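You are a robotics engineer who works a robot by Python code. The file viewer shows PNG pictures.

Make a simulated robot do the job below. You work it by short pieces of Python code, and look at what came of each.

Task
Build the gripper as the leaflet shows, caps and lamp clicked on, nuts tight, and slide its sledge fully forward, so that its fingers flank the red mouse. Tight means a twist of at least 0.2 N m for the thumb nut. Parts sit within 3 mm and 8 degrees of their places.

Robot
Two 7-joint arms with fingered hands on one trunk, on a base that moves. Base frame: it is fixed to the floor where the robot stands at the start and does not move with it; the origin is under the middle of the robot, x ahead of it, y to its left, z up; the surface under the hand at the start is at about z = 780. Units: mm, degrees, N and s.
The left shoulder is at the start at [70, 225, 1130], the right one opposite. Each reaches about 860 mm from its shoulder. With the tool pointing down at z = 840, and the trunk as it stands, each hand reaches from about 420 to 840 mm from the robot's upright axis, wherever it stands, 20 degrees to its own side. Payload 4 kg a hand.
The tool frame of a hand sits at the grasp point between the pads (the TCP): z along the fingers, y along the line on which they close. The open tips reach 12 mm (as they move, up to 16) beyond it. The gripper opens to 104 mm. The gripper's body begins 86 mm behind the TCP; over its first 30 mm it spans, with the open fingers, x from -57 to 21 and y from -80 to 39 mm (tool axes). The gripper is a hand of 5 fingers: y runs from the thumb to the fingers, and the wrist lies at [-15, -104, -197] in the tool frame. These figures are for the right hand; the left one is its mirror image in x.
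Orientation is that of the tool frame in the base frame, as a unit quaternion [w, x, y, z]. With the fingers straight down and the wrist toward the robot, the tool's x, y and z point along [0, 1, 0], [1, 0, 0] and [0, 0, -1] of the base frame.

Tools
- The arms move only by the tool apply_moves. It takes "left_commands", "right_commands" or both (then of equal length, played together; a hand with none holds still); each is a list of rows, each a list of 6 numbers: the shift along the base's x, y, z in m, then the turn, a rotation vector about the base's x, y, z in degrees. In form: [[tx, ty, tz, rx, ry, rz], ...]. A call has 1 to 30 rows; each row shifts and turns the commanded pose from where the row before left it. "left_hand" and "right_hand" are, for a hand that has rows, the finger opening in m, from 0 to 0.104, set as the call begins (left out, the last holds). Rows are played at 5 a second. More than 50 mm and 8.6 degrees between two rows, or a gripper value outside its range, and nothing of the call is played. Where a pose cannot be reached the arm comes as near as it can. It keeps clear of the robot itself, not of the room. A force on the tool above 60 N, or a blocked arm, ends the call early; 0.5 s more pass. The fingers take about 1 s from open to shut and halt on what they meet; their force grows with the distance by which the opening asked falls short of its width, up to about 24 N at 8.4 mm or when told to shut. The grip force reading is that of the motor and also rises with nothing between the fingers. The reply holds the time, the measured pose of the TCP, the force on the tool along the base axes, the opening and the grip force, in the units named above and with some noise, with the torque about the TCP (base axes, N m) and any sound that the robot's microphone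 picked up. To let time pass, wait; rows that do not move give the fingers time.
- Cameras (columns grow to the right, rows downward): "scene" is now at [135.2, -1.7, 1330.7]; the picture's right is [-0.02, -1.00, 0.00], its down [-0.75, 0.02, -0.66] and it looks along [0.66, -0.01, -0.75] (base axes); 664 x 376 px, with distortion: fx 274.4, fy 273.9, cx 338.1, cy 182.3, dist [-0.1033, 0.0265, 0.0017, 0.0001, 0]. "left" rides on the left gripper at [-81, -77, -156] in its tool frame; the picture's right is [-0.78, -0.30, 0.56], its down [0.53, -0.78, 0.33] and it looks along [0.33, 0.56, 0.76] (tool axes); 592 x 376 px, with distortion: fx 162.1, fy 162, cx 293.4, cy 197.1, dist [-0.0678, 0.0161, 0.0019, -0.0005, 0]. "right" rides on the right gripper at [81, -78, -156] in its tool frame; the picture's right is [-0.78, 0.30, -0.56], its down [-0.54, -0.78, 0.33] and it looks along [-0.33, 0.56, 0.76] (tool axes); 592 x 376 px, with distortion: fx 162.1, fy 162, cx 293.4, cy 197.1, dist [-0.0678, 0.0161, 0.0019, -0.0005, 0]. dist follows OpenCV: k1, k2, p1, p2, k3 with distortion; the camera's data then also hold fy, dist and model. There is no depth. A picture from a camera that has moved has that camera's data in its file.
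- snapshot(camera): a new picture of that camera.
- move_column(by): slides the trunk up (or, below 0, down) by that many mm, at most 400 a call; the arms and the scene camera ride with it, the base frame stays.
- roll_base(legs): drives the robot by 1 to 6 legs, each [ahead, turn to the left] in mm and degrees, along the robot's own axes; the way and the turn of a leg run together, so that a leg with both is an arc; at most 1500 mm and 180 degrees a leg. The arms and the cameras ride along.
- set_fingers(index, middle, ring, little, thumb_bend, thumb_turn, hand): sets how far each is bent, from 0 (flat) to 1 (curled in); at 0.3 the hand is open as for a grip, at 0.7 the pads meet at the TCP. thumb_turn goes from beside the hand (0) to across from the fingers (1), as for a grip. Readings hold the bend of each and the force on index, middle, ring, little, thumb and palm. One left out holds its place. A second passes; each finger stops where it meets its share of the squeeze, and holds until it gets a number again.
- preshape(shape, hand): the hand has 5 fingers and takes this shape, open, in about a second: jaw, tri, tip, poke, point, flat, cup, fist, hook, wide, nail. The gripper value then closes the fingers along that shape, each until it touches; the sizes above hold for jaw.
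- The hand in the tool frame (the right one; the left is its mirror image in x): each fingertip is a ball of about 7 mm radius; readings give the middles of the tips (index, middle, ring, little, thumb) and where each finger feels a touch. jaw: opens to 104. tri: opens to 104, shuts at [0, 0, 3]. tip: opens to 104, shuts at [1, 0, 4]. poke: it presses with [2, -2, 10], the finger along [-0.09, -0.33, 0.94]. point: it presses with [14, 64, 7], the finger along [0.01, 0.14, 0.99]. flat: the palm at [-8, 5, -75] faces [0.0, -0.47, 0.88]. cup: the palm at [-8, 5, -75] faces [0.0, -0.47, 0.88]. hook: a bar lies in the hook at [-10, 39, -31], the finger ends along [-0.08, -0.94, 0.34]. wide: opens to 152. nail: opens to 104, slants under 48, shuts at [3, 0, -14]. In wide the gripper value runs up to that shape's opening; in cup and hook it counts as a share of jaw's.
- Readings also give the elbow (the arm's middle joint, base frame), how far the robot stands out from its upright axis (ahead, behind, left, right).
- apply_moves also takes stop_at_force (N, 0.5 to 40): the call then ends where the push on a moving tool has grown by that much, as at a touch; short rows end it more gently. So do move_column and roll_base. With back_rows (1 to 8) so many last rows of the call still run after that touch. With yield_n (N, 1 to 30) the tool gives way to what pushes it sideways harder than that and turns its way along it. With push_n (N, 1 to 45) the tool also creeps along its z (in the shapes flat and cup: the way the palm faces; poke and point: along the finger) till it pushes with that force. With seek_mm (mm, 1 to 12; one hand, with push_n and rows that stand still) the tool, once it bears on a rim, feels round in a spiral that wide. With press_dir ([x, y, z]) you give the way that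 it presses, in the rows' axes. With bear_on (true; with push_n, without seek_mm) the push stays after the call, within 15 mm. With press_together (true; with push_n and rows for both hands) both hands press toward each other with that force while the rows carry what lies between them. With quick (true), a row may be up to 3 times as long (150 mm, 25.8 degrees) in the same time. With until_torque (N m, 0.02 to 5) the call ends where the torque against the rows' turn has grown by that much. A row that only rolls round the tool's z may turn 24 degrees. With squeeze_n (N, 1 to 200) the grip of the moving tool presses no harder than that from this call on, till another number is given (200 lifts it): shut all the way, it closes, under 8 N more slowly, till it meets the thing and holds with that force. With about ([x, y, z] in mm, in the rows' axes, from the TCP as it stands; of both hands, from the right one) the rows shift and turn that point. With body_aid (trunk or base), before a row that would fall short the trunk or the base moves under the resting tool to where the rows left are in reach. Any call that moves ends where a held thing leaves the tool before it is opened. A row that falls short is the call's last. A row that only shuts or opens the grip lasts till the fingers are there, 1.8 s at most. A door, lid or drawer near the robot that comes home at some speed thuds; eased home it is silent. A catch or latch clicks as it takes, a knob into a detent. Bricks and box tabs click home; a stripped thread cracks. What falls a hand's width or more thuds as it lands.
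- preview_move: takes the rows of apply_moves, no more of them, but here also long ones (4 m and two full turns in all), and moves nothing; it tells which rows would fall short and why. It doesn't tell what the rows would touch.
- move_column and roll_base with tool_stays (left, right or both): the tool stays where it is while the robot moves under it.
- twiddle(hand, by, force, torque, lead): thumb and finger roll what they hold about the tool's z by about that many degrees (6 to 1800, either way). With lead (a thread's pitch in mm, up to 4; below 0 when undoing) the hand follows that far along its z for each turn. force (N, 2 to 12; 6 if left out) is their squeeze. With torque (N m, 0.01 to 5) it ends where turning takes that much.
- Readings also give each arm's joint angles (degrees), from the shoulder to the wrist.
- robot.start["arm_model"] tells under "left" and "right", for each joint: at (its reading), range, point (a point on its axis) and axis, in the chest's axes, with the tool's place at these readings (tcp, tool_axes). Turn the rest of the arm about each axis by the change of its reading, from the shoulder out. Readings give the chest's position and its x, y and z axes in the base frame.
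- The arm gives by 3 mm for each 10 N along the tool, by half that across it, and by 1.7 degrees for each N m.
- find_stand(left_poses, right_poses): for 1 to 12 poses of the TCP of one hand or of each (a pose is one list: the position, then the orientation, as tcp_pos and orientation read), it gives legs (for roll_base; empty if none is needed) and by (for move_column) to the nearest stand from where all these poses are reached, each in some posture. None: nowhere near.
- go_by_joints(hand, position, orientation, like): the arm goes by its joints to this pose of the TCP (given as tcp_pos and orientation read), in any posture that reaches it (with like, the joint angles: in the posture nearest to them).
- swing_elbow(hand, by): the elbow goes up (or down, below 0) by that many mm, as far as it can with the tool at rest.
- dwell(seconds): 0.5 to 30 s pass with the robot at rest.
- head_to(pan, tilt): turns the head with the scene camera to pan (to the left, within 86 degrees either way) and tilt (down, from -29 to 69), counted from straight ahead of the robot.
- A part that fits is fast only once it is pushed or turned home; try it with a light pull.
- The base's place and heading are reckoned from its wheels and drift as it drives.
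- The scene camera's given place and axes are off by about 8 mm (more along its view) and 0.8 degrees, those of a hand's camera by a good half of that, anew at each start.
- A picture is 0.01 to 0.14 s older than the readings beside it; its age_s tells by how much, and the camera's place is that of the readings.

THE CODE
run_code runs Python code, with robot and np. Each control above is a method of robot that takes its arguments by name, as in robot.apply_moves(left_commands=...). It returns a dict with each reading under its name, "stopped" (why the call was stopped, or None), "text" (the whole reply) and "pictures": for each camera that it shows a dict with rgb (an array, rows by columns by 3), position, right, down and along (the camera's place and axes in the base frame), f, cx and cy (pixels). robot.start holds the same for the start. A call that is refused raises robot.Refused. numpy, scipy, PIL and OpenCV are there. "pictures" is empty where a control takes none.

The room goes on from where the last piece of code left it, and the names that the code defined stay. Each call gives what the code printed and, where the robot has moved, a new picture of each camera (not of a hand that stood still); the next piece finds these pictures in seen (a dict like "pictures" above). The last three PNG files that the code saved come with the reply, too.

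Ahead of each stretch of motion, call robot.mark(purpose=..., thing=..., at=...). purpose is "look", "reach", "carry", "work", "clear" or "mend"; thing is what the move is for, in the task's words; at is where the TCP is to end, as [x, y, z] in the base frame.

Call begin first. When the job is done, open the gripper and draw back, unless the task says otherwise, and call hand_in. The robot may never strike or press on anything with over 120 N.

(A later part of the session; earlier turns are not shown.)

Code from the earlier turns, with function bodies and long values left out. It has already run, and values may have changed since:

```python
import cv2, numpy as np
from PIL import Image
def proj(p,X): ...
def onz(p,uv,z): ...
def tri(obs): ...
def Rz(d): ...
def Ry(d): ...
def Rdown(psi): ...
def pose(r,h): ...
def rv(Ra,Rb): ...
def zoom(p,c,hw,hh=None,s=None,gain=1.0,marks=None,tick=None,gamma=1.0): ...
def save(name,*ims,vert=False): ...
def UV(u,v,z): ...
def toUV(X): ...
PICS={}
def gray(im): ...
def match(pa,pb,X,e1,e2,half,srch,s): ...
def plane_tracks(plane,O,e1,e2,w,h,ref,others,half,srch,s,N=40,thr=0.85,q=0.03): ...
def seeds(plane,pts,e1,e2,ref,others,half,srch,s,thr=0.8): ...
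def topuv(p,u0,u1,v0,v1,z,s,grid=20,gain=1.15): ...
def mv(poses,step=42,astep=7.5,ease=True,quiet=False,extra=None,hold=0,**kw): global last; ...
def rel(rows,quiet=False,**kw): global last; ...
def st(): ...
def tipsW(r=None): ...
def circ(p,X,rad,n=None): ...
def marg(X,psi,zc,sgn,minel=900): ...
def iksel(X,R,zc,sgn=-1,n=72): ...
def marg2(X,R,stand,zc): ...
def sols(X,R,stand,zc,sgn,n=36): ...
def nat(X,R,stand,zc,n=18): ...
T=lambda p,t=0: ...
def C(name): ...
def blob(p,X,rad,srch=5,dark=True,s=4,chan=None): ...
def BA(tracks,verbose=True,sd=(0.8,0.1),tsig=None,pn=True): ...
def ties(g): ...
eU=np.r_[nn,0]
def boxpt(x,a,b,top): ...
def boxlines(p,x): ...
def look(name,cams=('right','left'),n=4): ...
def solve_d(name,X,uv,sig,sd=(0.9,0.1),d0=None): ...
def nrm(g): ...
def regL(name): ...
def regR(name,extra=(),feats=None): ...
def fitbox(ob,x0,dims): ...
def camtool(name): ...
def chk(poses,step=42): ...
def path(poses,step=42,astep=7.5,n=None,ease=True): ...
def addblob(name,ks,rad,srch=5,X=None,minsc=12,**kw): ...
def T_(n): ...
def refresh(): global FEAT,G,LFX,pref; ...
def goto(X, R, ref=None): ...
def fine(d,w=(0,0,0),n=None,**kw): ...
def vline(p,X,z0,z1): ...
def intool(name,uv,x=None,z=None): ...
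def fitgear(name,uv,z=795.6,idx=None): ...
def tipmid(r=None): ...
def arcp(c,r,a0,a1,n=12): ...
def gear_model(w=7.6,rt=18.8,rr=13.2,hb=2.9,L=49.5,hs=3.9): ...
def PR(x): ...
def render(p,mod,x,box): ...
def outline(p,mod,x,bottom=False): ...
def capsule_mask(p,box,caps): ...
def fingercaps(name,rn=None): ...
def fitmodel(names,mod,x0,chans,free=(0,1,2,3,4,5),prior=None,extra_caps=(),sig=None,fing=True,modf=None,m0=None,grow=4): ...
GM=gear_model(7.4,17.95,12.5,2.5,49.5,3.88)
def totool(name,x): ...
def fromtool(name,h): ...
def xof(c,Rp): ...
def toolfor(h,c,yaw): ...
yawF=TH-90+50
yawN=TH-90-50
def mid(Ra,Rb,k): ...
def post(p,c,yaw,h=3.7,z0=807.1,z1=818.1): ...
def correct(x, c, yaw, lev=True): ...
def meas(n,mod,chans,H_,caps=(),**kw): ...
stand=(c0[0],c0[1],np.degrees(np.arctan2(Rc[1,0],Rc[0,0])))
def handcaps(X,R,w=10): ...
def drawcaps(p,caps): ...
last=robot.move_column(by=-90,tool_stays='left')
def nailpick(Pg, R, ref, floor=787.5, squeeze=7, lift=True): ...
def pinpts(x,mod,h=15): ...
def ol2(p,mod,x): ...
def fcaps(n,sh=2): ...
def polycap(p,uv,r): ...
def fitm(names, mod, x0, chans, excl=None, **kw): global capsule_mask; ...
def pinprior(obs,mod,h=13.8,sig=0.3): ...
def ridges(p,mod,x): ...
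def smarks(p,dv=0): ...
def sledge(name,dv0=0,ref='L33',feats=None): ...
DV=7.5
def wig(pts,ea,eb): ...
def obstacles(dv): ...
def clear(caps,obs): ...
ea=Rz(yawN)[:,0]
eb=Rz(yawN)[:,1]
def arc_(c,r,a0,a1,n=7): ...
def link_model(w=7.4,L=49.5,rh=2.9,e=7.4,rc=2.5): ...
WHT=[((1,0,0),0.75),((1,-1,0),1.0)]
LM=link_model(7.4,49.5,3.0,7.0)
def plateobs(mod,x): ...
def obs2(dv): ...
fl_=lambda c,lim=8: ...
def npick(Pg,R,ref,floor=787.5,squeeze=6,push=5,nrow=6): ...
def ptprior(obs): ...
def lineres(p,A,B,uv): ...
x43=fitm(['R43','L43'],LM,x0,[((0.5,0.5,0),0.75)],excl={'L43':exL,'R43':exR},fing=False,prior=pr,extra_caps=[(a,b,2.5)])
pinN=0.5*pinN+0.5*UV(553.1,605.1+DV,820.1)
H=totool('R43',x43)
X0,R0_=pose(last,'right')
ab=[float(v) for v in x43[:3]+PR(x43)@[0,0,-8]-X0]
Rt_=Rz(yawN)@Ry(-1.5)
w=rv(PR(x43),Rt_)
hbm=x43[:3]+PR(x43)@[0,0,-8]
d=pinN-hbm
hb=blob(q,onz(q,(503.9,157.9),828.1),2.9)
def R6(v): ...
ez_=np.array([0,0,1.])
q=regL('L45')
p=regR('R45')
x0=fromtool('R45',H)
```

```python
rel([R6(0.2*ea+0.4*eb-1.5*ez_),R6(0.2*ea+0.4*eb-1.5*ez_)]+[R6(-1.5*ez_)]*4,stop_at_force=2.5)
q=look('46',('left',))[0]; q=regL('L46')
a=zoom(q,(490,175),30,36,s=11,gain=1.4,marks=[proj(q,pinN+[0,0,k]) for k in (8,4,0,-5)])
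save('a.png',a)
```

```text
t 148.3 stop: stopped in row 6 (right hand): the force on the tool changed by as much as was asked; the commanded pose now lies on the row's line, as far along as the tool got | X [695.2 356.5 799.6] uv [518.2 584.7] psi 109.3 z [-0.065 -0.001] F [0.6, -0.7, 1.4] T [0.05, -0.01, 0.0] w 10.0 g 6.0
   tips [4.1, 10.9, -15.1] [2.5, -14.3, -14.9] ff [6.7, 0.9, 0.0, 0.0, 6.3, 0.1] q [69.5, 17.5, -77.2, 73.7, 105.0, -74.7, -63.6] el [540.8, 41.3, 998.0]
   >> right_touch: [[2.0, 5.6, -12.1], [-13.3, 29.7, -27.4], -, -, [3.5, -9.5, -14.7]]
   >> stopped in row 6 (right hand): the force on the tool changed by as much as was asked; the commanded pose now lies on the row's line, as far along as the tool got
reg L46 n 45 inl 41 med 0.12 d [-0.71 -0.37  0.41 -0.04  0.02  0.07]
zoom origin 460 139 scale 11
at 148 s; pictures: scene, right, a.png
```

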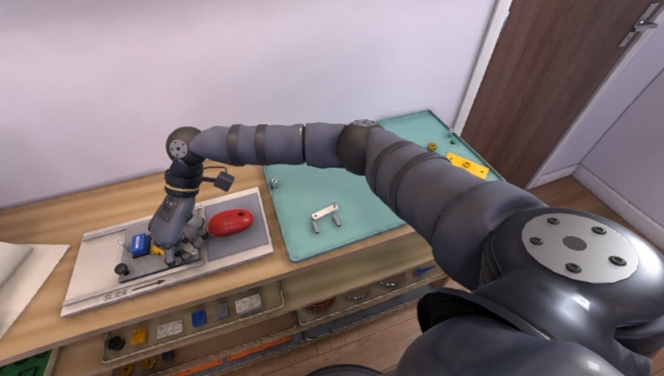

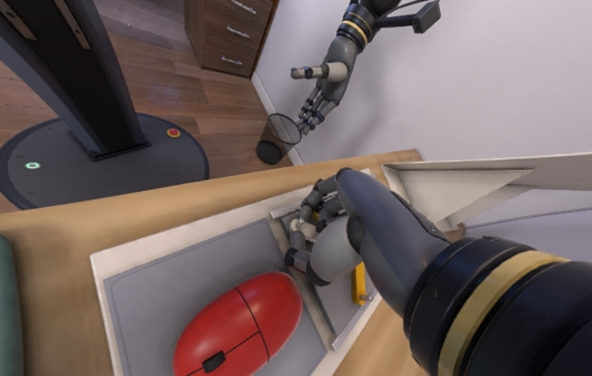

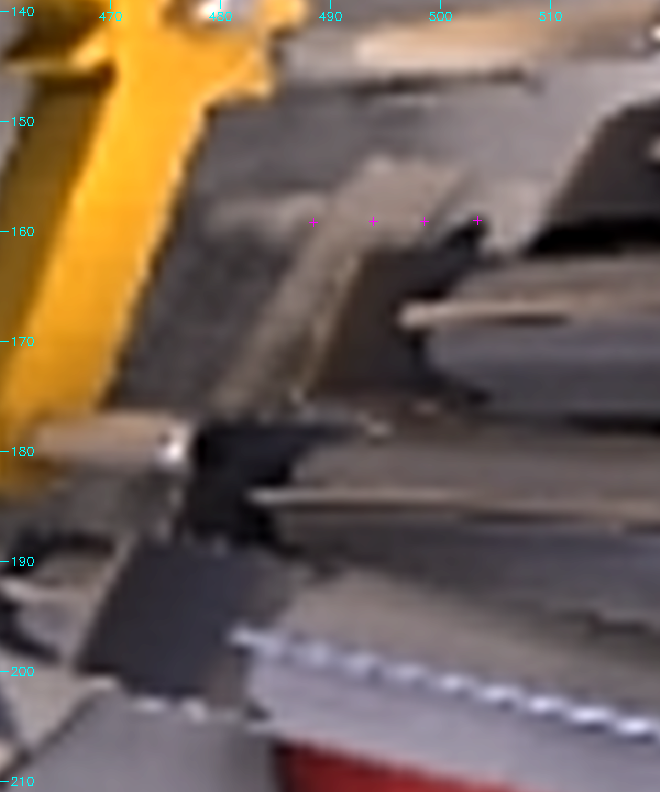

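```python
robot.mark(purpose='work',thing='white link',at=[float(v) for v in pose(last,'right')[0]])
X0,R0_=pose(last,'right'); ab=[float(v) for v in R0_@[3,-1,-11]]
rows=wig([(0,0),(0,0),(-0.3,0.5),(-0.5,1.1),(-0.5,1.6),(-0.2,0.8),(0,0),(0,-0.8),(-0.2,-1.5),(-0.6,-0.8),(-0.8,0),(-0.8,0)],ea,eb)
wy=-R0_[:,1]*6
rows[0][3:]=list(wy*0.5); rows[1][3:]=list(wy*0.5)
rel(rows,push_n=3.5,press_dir=[0,0,-1],about=ab)
p,q=look('47'); q=regL('L47'); print(sledge('L47',DV))
save('b.png',zoom(q,(490,175),30,36,s=11,gain=1.5,marks=[proj(q,pinN+[0,0,k]) for k in (8,4,0,-5)]))
save('a.png',zoom(p,(300,235),36,30,s=12,gain=1.3))
```

```text
t 150.9 stop: None | X [696.5 357.7 798.2] uv [519.  586.3] psi 109.5 z [0.034 0.036] F [1.1, -0.6, 3.3] T [0.04, 0.01, -0.01] w 10.2 g 5.9
   tips [4.1, 10.9, -15.1] [2.0, -14.3, -15.2] ff [7.2, 0.7, 0.1, 0.1, 8.6, 0.1] q [68.3, 20.3, -76.7, 79.1, 101.6, -70.0, -64.0] el [530.8, 24.8, 993.3]
   >> right_touch: [[1.6, 7.3, -12.5], [-15.3, 29.9, -27.4], -, -, [2.5, -10.4, -13.9]]
reg L47 n 45 inl 41 med 0.11 d [-0.72 -0.39  0.4  -0.04  0.02  0.08]
   text score 0.99 du -0.10 dv 7.70
   knob score 0.95 du -0.01 dv 7.13
   frame score 0.91 du -0.12 dv 8.15
   gear score 0.91 du -0.34 dv 7.58
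   knobfoot score 0.99 du 0.12 dv 7.49
[-0.10298699  7.57509714]
zoom origin 460 139 scale 11
zoom origin 264 205 scale 12
at 151 s; pictures: scene, right, b.png, a.png
```

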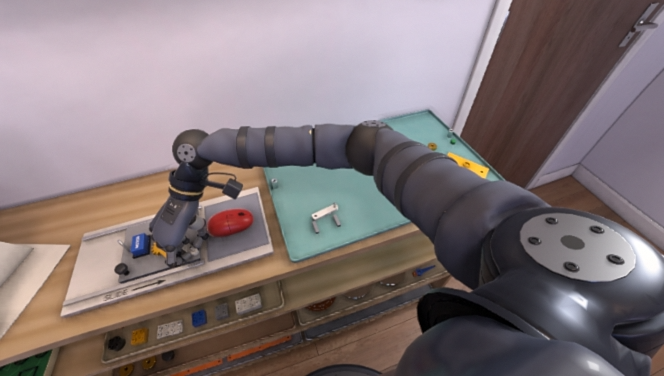

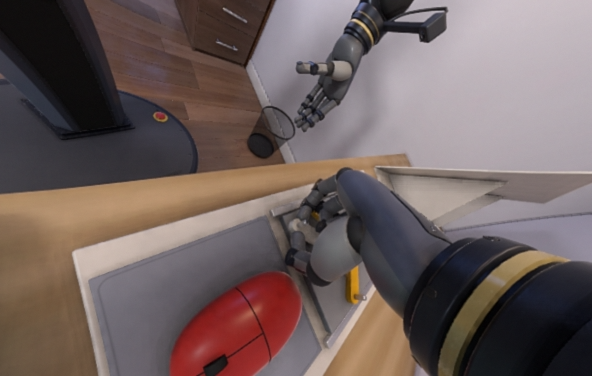

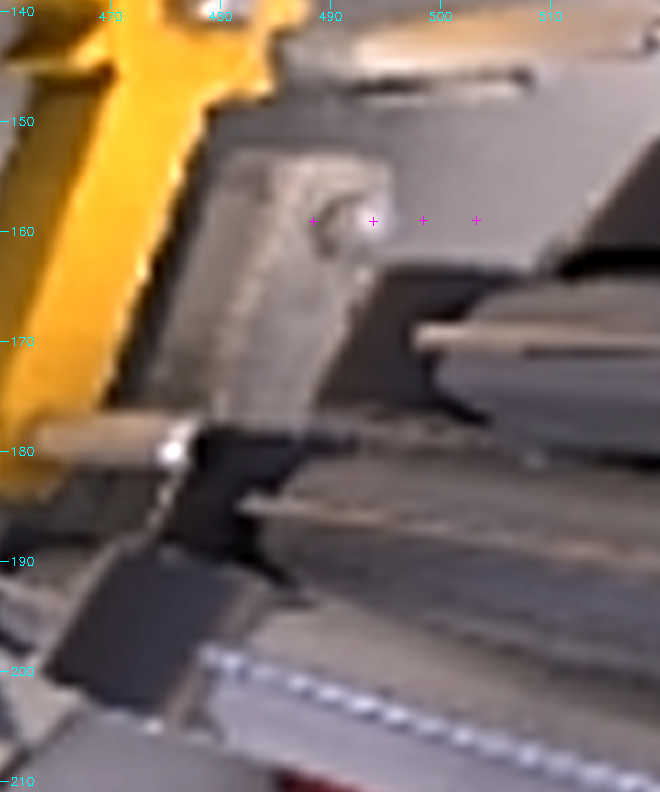

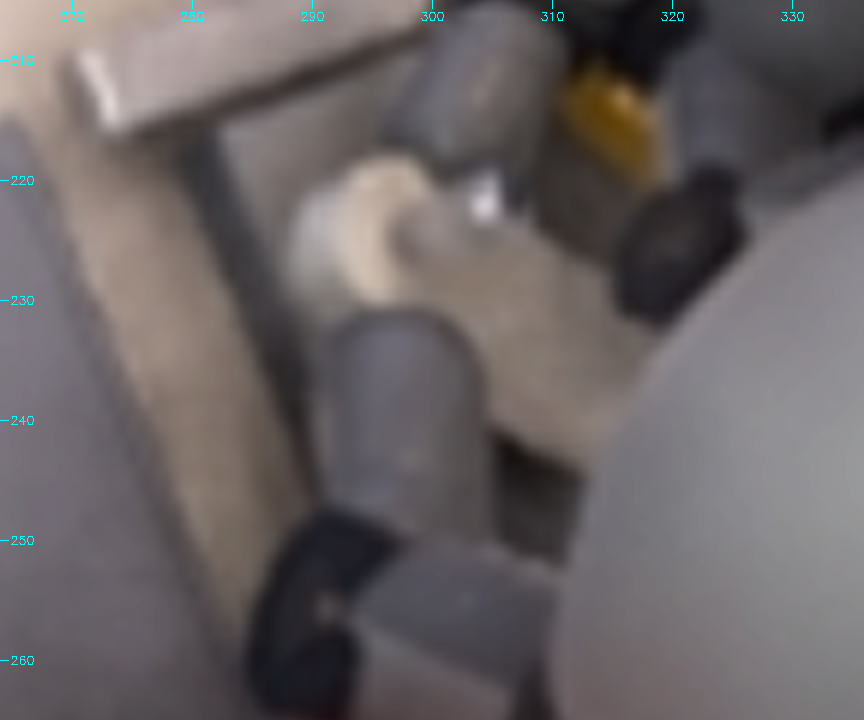

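```python
p=regR('R47')
tgt=UV(553.1,605.1+DV,815)+49.5*ea
for uv,z in (((298.7,224.5),815),((304.6,222.0),828.8)):
    P_=onz(p,uv,z); print(np.round(toUV(P_),1),'along,lat',np.round(np.array([ea,eb])@(P_-tgt),2))
xs=np.r_[UV(553.1,605.1+DV,815),yawN,0,0]
save('b.png',zoom(q,(483,175),30,36,s=11,gain=1.5,marks=outline(q,LM,xs,True)))
save('a.png',zoom(p,(295,228),36,30,s=12,gain=1.3,marks=ol2(p,LM,xs)+outline(p,LM,xs,True)+[proj(p,np.array([UV(497,640,807.1),UV(497,569.5,807.1),UV(600,569.5,807.1)]))]))
```

```text
[514.8 581.  815. ] along,lat [ 0.15 -0.39]
[514.  577.7 828.8] along,lat [2.85 1.58]
zoom origin 453 139 scale 11
zoom origin 259 198 scale 12
at 151 s; pictures: b.png, a.png
```

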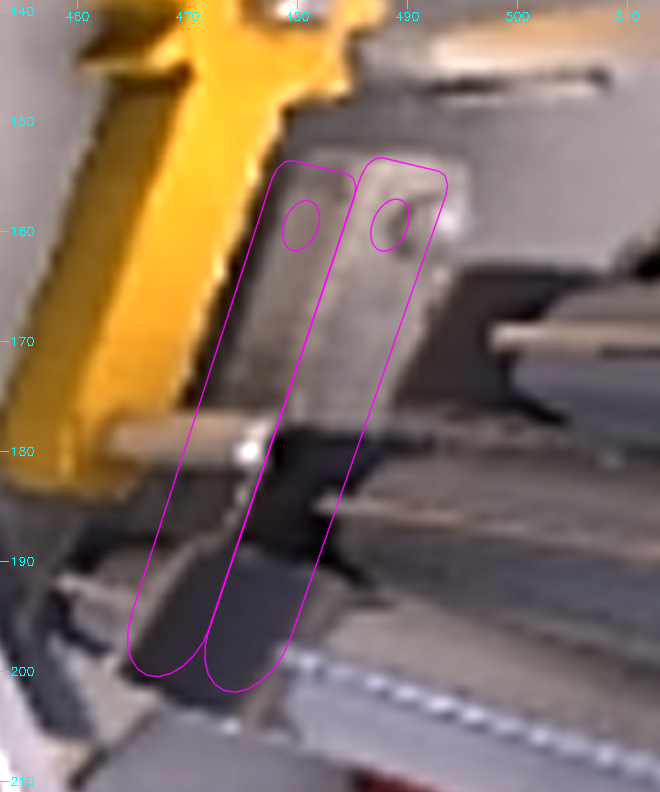

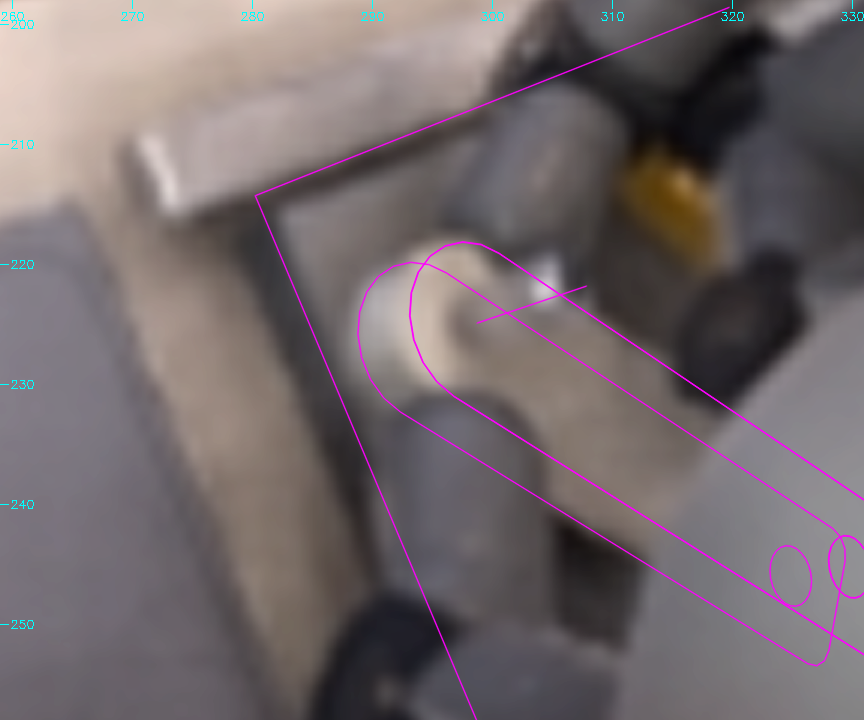

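```python
for nm,Xp_,pss in (('linkB',UV(527,310,779),(-9,)),('farL',UV(585,607,802),(28.7,)),('fingA',UV(723,108,779),(4,184)),('fingB',UV(462,32,779),(141,-39)),('plF',UV(618,598,810),(-26,154)),('plN',UV(514,598,810),(-16,164))):
    for ps_ in pss: print(nm,ps_,[round(nat(Xp_,Rdown(ps_),stand,z)) for z in (1110,1150,1200,1240)])
def views(Xa,k=8):
    cands=[]
    for n in PICS:
        p_=C(n); d=Xa-np.array(p_['position'])
        if d@np.array(p_['along'])>0.4*np.linalg.norm(d):
            uv=proj(p_,Xa); h_,w_=p_['rgb'].shape[:2]
            if 10<uv[0]<w_-10 and 10<uv[1]<h_-10: cands.append((round(np.linalg.norm(d)/p_['f'],2),n))
    cands.sort(); return [n for _,n in cands[:k]]
def sheet(u,v,z,hw,names,s=3.5,fn='a.png'):
    ims=[]
    for n in names:
        im=np.array(topuv(C(n),u-hw,u+hw,v-hw,v+hw,z,s)); cv2.putText(im,n,(im.shape[1]-70,im.shape[0]-10),0,0.7,(0,0,255),2); ims.append(im)
    while len(ims)%4: ims.append(ims[0]*0)
    Image.fromarray(np.vstack([np.hstack(ims[i:i+4]) for i in range(0,len(ims),4)])).save(fn)
vs=views(UV(525,300,795.5)); print(vs); sheet(520,300,795.5,60,vs)
```

```text
linkB -9 [10, 15, 21, 27]
farL 28.7 [45, 44, 42, 41]
fingA 4 [62, 59, 53, 47]
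fingA 184 [-1, -1, -1, -1]
fingB 141 [15, 18, 23, 23]
fingB -39 [-1, -1, -1, 26]
plF -26 [31, 30, 30, 28]
plF 154 [-1, -1, -1, -1]
plN -16 [29, 30, 29, 31]
plN 164 [19, 18, 12, -4]
['R32', 'R7', 'R8', 'R31', 'R33', 'R30', 'R14', 'R15']
at 151 s; pictures: a.png
```

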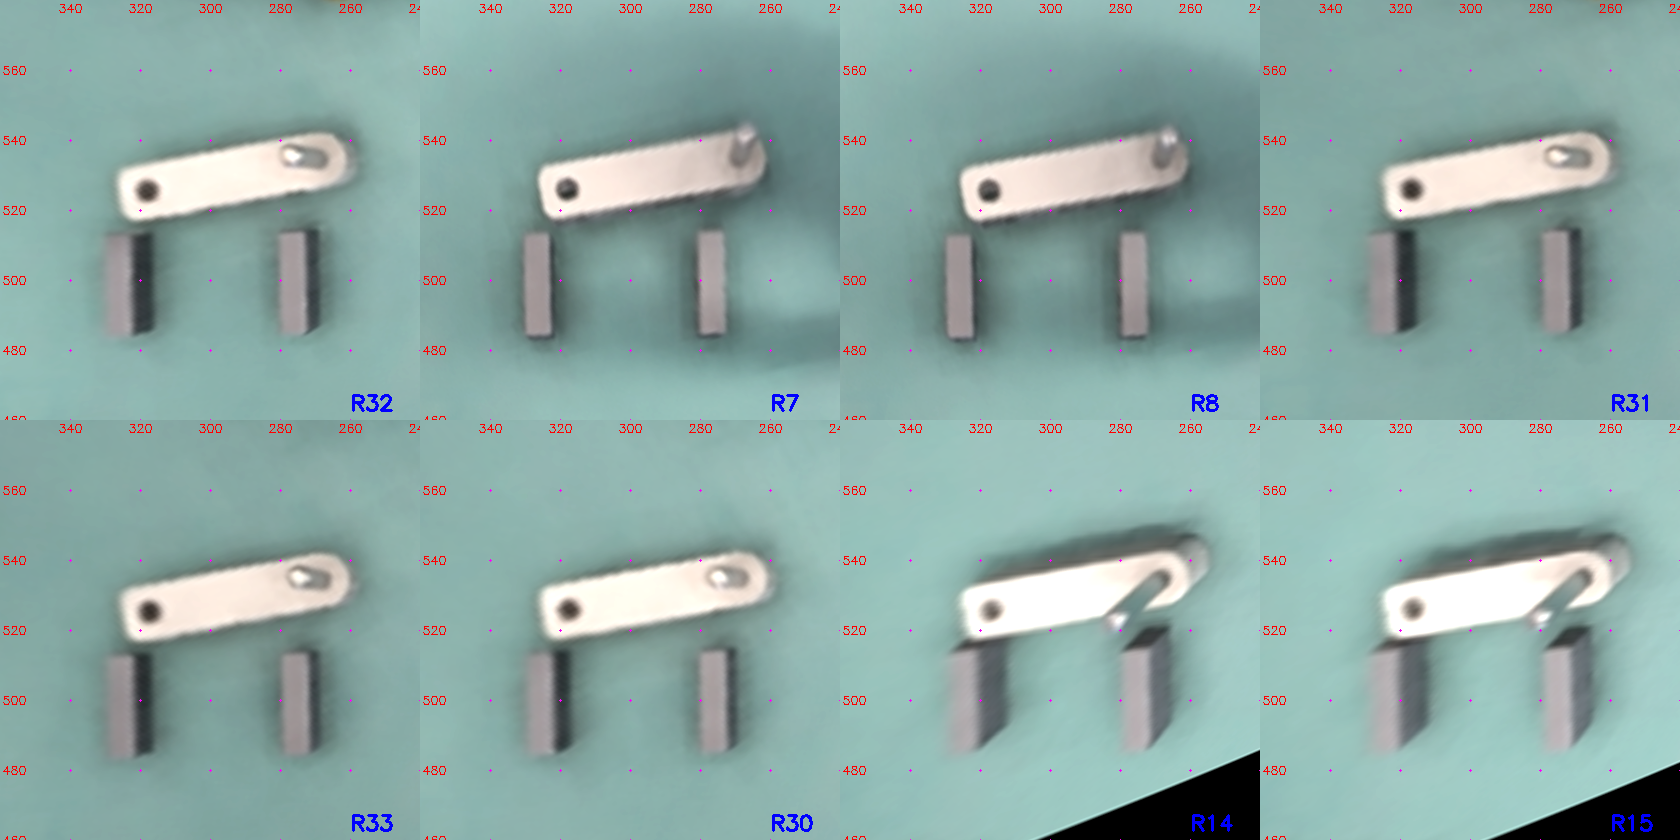

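```python
robot.mark(purpose='clear',thing='white link',at=[float(v) for v in pose(last,'right')[0]+[0,0,30]])
rel([R6([0,0,0.8]),R6([0,0,0.6]),R6([0,0,0.4])],right_hand=0.019)
q=look('48',('left',))[0]; q=regL('L48')
save('b.png',zoom(q,(483,175),30,36,s=11,gain=1.5,marks=outline(q,LM,xs,True)))
xB=np.r_[UV(525.7,317.8,795.5),-101,0,0]
X0,R0_=pose(last,'right'); RB=Rdown(-11)
PgB=xB[:3]+Rz(-101)@[9,0,0]; XB=np.r_[PgB[:2],0]-RB@[2.5,0,0]; XB[2]=806
way=[(X0+[0,0,14],R0_),(X0+[-2,-4,40],R0_),(X0+[-18,-60,60],mid(R0_,RB,0.25)),(XB+[22,70,52],mid(R0_,RB,0.75)),(XB+[2,8,20],RB),(XB,RB)]
print(chk(way))
```

```text
t 152.5 stop: None | X [696.4 357.5 797.9] uv [519. 586.] psi 109.5 z [0.031 0.034] F [0.1, -0.7, 1.0] T [0.0, 0.0, -0.02] w 20.2 g 0.1
   tips [3.2, 15.0, -14.2] [2.2, -19.3, -16.0] ff [0.4, 0.4, 0.0, 0.1, 0.3, 0.0] q [68.2, 20.3, -76.7, 79.2, 101.5, -70.0, -64.0] el [532.6, 25.0, 993.8]
   >> right_touch: [[7.2, 11.6, -6.9], [-14.8, 29.3, -27.3], -, -, -]
reg L48 n 44 inl 42 med 0.10 d [-0.71 -0.39  0.36 -0.04  0.01  0.08]
zoom origin 453 139 scale 11
rows 20 max u [637, 637, 632, 623, 613, 603, 591, 581, 583, 585, 586, 586, 585, 584, 583, 581, 579, 576, 573, 574, 574]
every row is in reach
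right fingertips at the last pose, as now bent (base frame): [[619.0, 93.0, 820.0], [599.0, 85.0, 866.0], [595.0, 70.0, 872.0], [592.0, 58.0, 877.0], [586.0, 99.0, 822.0]]
None
at 153 s; pictures: scene, right, b.png
```

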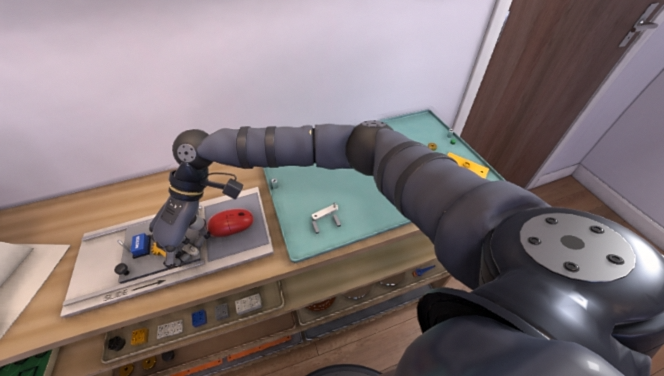

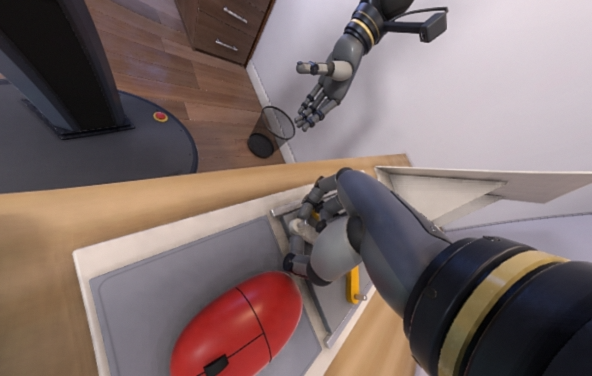

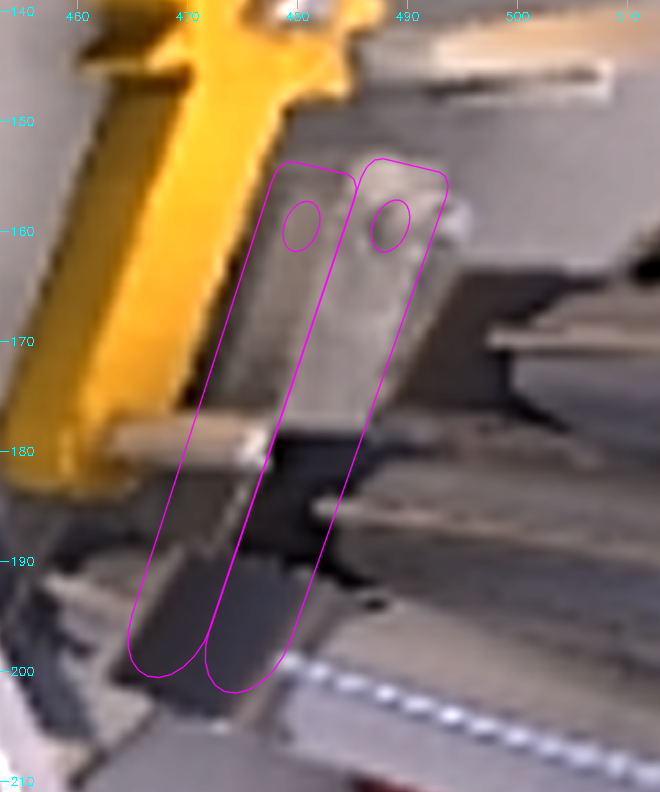

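```python
robot.mark(purpose='reach',thing='white link',at=[float(v) for v in XB-[0,0,27]])
mv(way,right_hand=0.026)
p,q=look('49'); q=regL('L49'); print(sledge('L49',DV))
a,b=pinpts(xB,LM,15)
x49=fitmodel(['R49'],LM,xB,WHT,free=(0,1),extra_caps=[(a,b,3.2)])
save('a.png',zoom(p,proj(p,PgB),45,40,s=10,marks=ol2(p,LM,x49)))
save('b.png',zoom(q,(488,165),50,45,s=9,gain=1.1,marks=ol2(q,LM,xs)+ol2(q,GM,np.r_[UV(550.1,640.9+DV,815),yawN,0,0])))
```

```text
t 157.0 stop: None | X [604.7  92.6 807.1] uv [529.8 305.9] psi -10.9 z [-0.004 -0.001] F [-0.2, -0.1, -0.1] T [-0.02, -0.02, 0.02] w 26.3 g 0.1
   tips [2.7, 19.6, -13.8] [2.2, -20.4, -15.4] ff [0.0, 0.0, 0.0, 0.1, 0.0, 0.1] q [55.2, 69.0, -75.5, 136.1, 32.4, -76.7, 78.4] el [336.9, -164.7, 1032.9]
reg L49 n 47 inl 41 med 0.12 d [-0.57 -0.38  0.26 -0.05  0.04  0.06]
   text score 1.00 du -0.14 dv 7.67
   knob score 0.98 du 0.12 dv 7.22
   frame score 0.85 du -0.01 dv 8.19
   gear score 0.98 du -0.16 dv 7.53
   knobfoot score 0.99 du 0.17 dv 7.51
[-0.00809825  7.52006698]
fit ['R49'] uv [525.1  318.53 795.5 ] yaw,rx,ry [-101.    0.    0.] se [0.11 0.15] m [] cost 19.2
zoom origin 241 190 scale 10
zoom origin 438 120 scale 9
at 157 s; pictures: scene, right, a.png, b.png
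```

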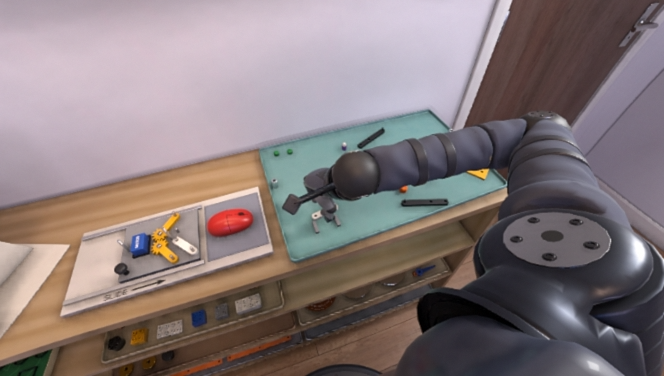

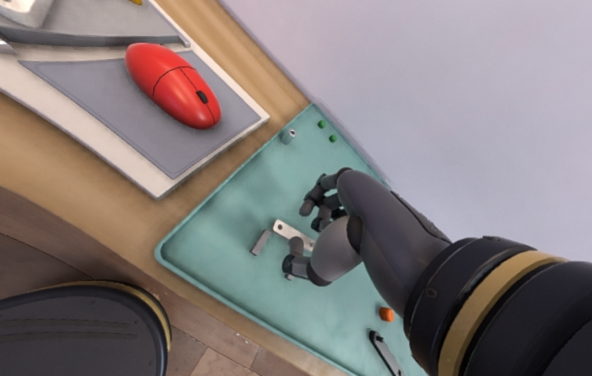

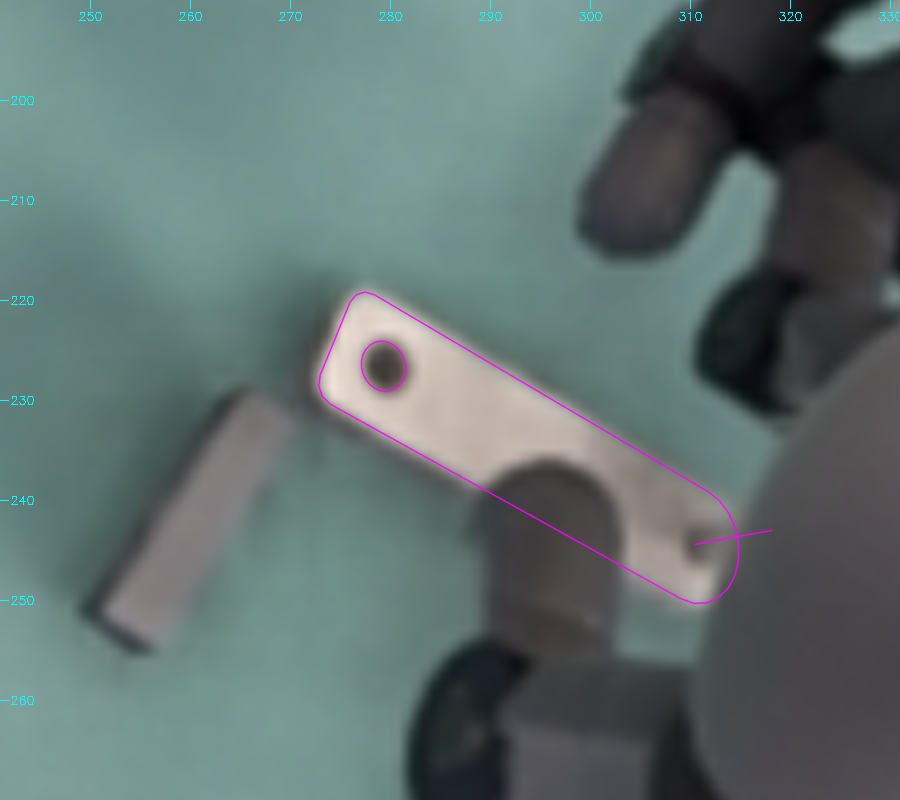

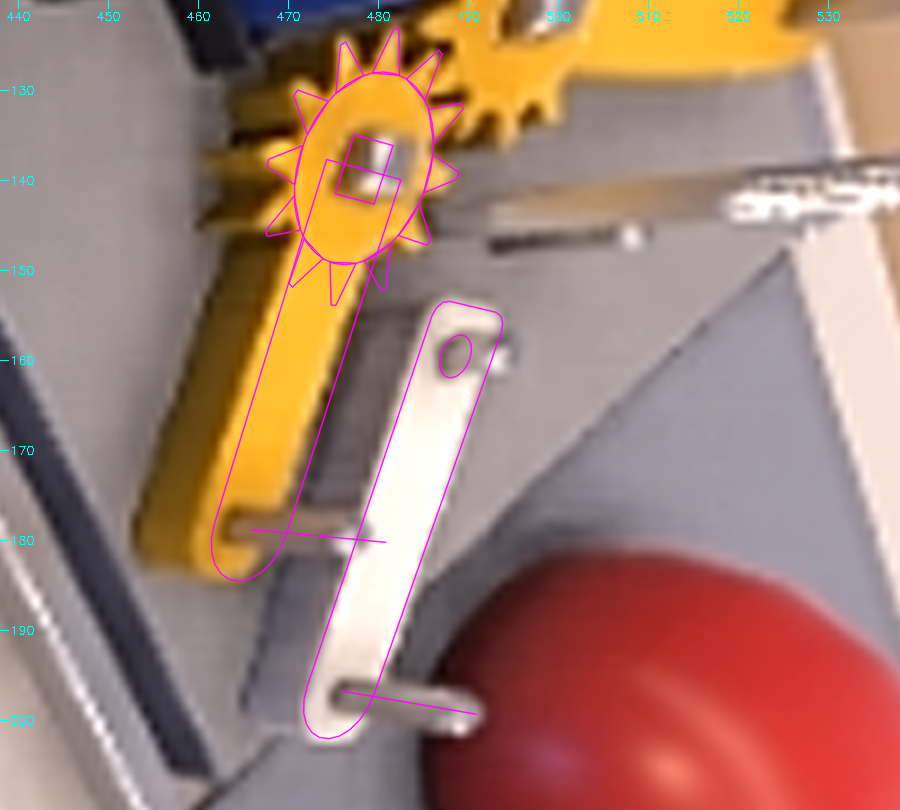

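```python
PgB=x49[:3]+Rz(-101)@[9,0,0]
ok=npick(PgB,RB,'R49')
if ok:
    robot.mark(purpose='carry',thing='white link',at=[float(v) for v in UV(587,606,805)])
    rel([[0,0,4,0,0,0],[0,0,6,0,0,0],[0,0,8,0,0,0],[0,0,6,0,0,0]])
p=look('50',('right',))[0]
Xc_,Rc_=camtool('R50'); x0=np.r_[Xc_+Rc_@[2.5+9,-1,-15],-101,0,0]
save('a.png',zoom(p,(297,232),32,28,s=13,gain=1.2,marks=ol2(p,LM,x0)))
```

```text
move [ -0.6   2.3 -28.4] [ 0.1 -0.1  0. ]
t 159.3 stop: stopped in row 7 (right hand): the force on the tool changed by as much as was asked; the commanded pose now lies on the row's line, as far along as the tool got | X [603.8  96.  778.8] uv [527.7 308.8] psi -11.0 z [-0.    -0.003] F [0.5, 0.3, 1.5] T [0.03, -0.04, 0.02] w 25.7 g 0.1
   tips [2.0, 19.9, -14.2] [2.2, -20.4, -15.4] ff [2.0, 0.0, 0.1, 0.0, 0.1, 0.0] q [51.5, 67.2, -77.2, 133.9, 27.0, -74.8, 80.1] el [339.3, -161.8, 1019.1]
   >> right_touch: [[5.7, 16.2, -7.2], -, -, -, -]
   >> stopped in row 7 (right hand): the force on the tool changed by as much as was asked; the commanded pose now lies on the row's line, as far along as the tool got
   tips z [793.  794.2]
t 161.5 stop: None | X [603.8  95.4 778.3] uv [527.9 308.2] psi -11.1 z [ 0.001 -0.004] F [0.5, 0.1, 5.9] T [0.01, -0.07, -0.04] w 11.6 g 5.9
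   tips [3.6, 12.6, -13.7] [3.3, -14.9, -14.3] ff [9.8, 0.1, 0.0, 0.0, 5.3, 0.0] q [51.4, 67.3, -77.3, 133.9, 26.7, -74.7, 80.3] el [339.3, -161.8, 1019.1]
   >> right_touch: [[3.8, 11.2, -9.4], -, -, -, [2.7, -8.5, -15.1]]
t 162.6 stop: None | X [604.1  96.2 798.8] uv [527.9 309.1] psi -11.0 z [-0.003 -0.003] F [0.0, -0.4, 0.6] T [-0.04, -0.01, -0.03] w 10.3 g 6.0
   tips [4.5, 11.7, -13.3] [3.3, -14.9, -14.3] ff [5.1, 0.1, 0.0, 0.0, 5.2, 0.0] q [53.6, 67.9, -75.3, 135.7, 30.8, -77.0, 78.8] el [342.1, -163.6, 1027.6]
   >> right_touch: [[2.2, 7.1, -12.7], -, -, -, [1.2, -8.6, -12.5]]
zoom origin 265 204 scale 13
at 163 s; pictures: scene, right, a.png
```

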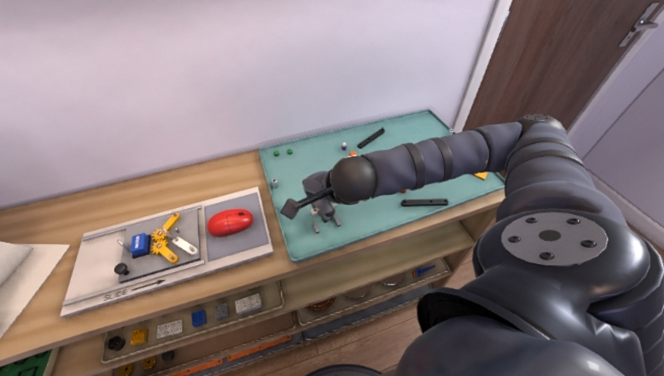

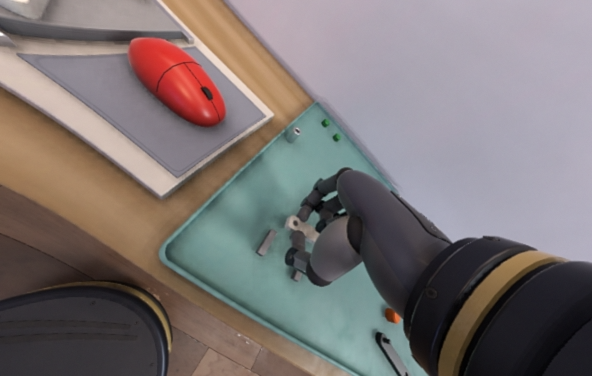

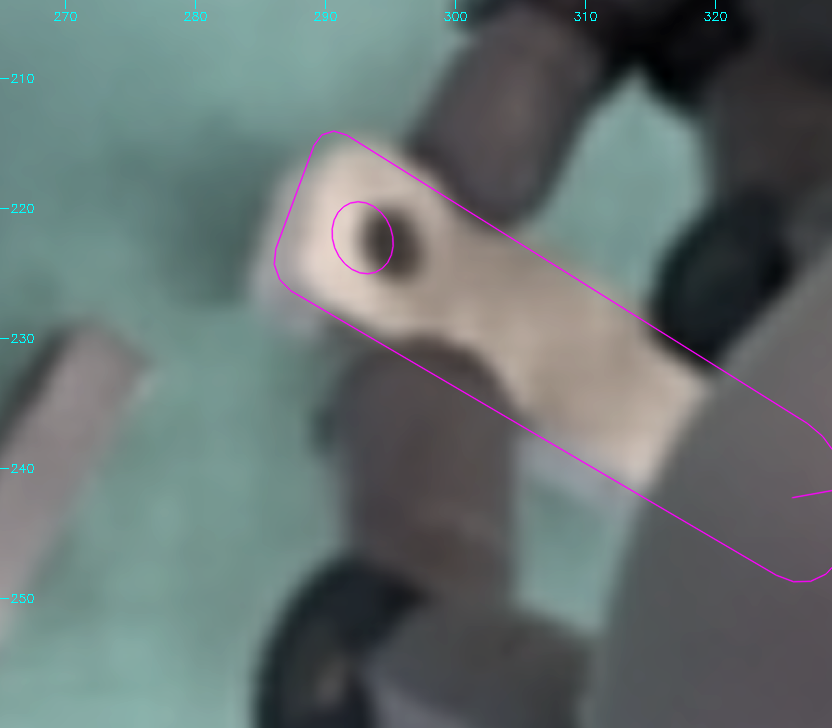

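```python
X0,R0_=pose(last,'right'); Rn=Rdown(yawF+90)
pinF=UV(578.8,605.1+DV+0.3,820.1)
hin=np.array([10.5,-1,-16.])
Xn=pinF+[0,0,8+11]-Rn@hin
way=[(X0+[4,8,26],R0_),(X0+[36,70,60],mid(R0_,Rn,0.3)),(Xn+[-25,-75,40],mid(R0_,Rn,0.9)),(Xn+[-4,-14,22],Rn),(Xn+[0,-1,7],Rn),(Xn,Rn)]
print(Xn,chk(way,32))
mv(way,step=32)
p,q=look('51'); q=regL('L51'); p=regR('R51'); print(sledge('L51',DV))
Xc_,Rc_=camtool('R51'); x0=np.r_[Xc_+Rc_@hin,yawF,0,0]
save('a.png',zoom(p,(292,228),36,30,s=12,gain=1.3,marks=ol2(p,LM,x0)+[proj(p,pinF),proj(p,UV(553.1,605.1+DV,820.1))]))
save('b.png',zoom(q,proj(q,x0[:3]),40,35,s=11,gain=1.3,marks=ol2(q,LM,x0)+[proj(q,pinF)]))
```

```text
rows 13 max u [575, 575, 577, 583, 591, 604, 620, 637, 650, 655, 654, 652, 651, 651]
every row is in reach
right fingertips at the last pose, as now bent (base frame): [[776.0, 361.0, 837.0], [770.0, 342.0, 883.0], [775.0, 327.0, 889.0], [781.0, 316.0, 895.0], [754.0, 347.0, 839.0]]
[767.81905457 352.05392997 823.1       ] None
t 165.5 stop: None | X [769.2 350.6 823.9] uv [589.3 606.1] psi 28.6 z [0.001 0.002] F [-0.2, 0.5, 0.2] T [0.01, -0.01, -0.01] w 10.3 g 5.6
   tips [4.5, 11.7, -13.3] [3.3, -14.9, -14.3] ff [5.1, 0.1, 0.0, 0.1, 5.1, 0.0] q [68.5, 21.3, -76.7, 93.1, 47.8, -66.0, 39.0] el [531.4, 16.1, 995.8]
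   >> right_touch: [[2.2, 7.9, -11.9], -, -, -, [1.8, -8.0, -13.5]]
reg L51 n 44 inl 37 med 0.10 d [-0.48 -0.37  0.3  -0.05  0.04  0.06]
reg R51 n 6 inl 6 med 0.07 d [ 0.56  0.04 -0.42 -0.02 -0.02  0.04]
   err [0.08 0.07 0.07 0.04 0.09 0.26]
   text score 0.99 du -0.21 dv 7.73
   knob score 0.95 du -0.03 dv 7.10
   frame score 0.91 du 0.11 dv 7.72
   gear score 0.92 du -0.43 dv 7.77
   knobfoot score 0.99 du 0.24 dv 7.48
[-0.03268513  7.71588999]
zoom origin 256 198 scale 12
zoom origin 498 108 scale 11
at 166 s; pictures: scene, right, a.png, b.png
```

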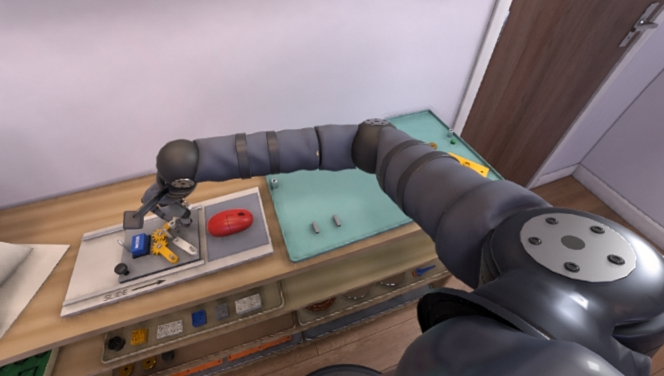

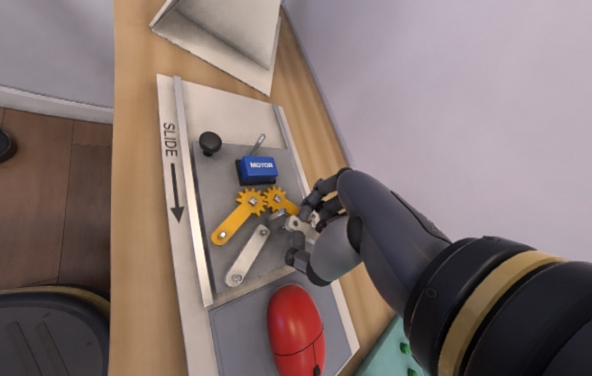

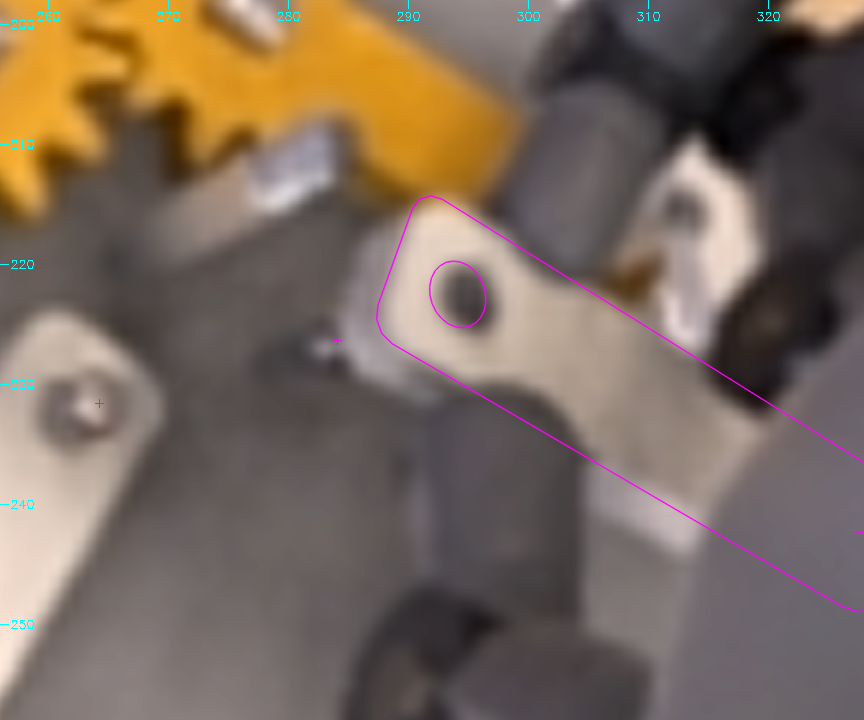

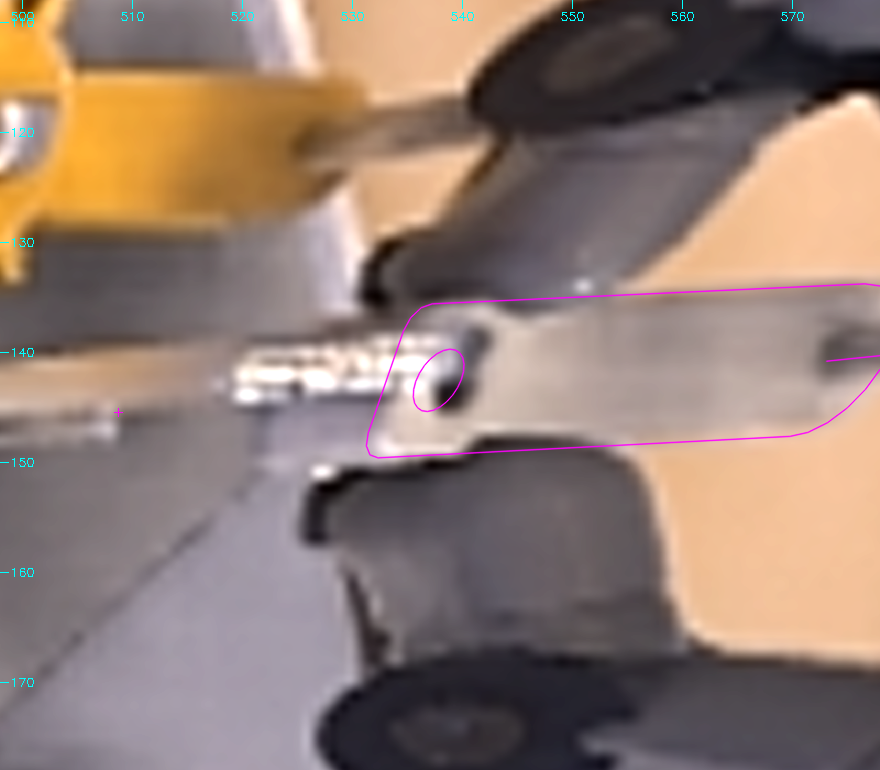

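```python
exL=[[(495,136),(538,136),(543,137),(543,140),(536,143),(518,146),(495,147)],[(526,151),(540,149.5),(545,146.5),(556,148),(560,175),(524,175)],[(530,128),(560,120),(560,132),(547,136.5),(541,134),(530,135.5)]]
exR=[[(290,234),(294,230),(299,229),(304,233),(306,240),(306,270),(284,270)],[(309,262),(313,241),(319,233),(314,229),(311,226),(304,222),(298,219),(296,205),(345,205),(345,262)],[(275,223),(285.5,223),(285.5,231),(275,231)]]
hR=blob(p,onz(p,(294.9,222.8),840),2.9); print(proj(p,hR[0]))
a,b=pinpts(x0,LM,15)
pr=ptprior([('R51',(0,0,0),proj(p,hR[0]),0.15),('L51',(0,0,0),(539.5,142.4),0.5),('L51',(49.5,0,0),(573.8,140.4),0.5)])
x51=fitm(['R51','L51'],LM,x0,[((0.5,0.5,0),0.75)],excl={'L51':exL,'R51':exR},fing=False,prior=pr,extra_caps=[(a,b,2.5)])
print(totool('R51',x51))
pt=tri([(p,(283.4,226.8)),(C('L49'),(508.3,146.0))]); print(pt, toUV(pt[0]) if isinstance(pt,tuple) else toUV(pt))
print(toUV(onz(p,(283.4,226.8),820.1)), toUV(onz(p,(263.6,231.4),820.1)))
save('a.png',zoom(p,(292,226),20,14,s=22,gain=1.3,marks=outline(p,LM,x51,True)+[proj(p,pinF+np.c_[arc_((0,0),2.6,0,360,25),np.full(25,-k)]) for k in (0.,13.)]))
q9=C('L49')
save('b.png',zoom(q,(545,143),40,16,s=12,gain=1.2,marks=outline(q,LM,x51,True)),zoom(q9,(502,145),16,8,s=30,gain=1.2,marks=[proj(q9,pinF+np.c_[arc_((0,0),2.6,0,360,25),np.full(25,-k)]) for k in (0.,13.)]),vert=True)
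```

```text
[295.05143064 222.98868825]
fit ['R51', 'L51'] uv [580.56 612.15 839.96] yaw,rx,ry [-60.6  -1.3   3.6] se [0.23 0.15 0.22 0.45 0.88 1.44] m [] cost 54.7
(array([  9.48394534,  -1.1299219 , -16.39819998]), array([[-0.99986143,  0.01256976, -0.0109143 ],
       [ 0.01179594,  0.99759638,  0.06828123],
       [ 0.01174635,  0.06814303, -0.99760641]]))
(array([760.99090372, 360.8825741 , 819.96002722]), [array([ 0.1, -0.1]), array([-0.1,  0.1])]) [577.91751017 612.66201063 819.96002722]
[577.73375004 612.59891121 820.1       ] [552.44902502 612.93762527 820.1       ]
zoom origin 272 212 scale 22
zoom origin 505 127 scale 12
zoom origin 486 137 scale 30
at 166 s; pictures: a.png, b.png
```

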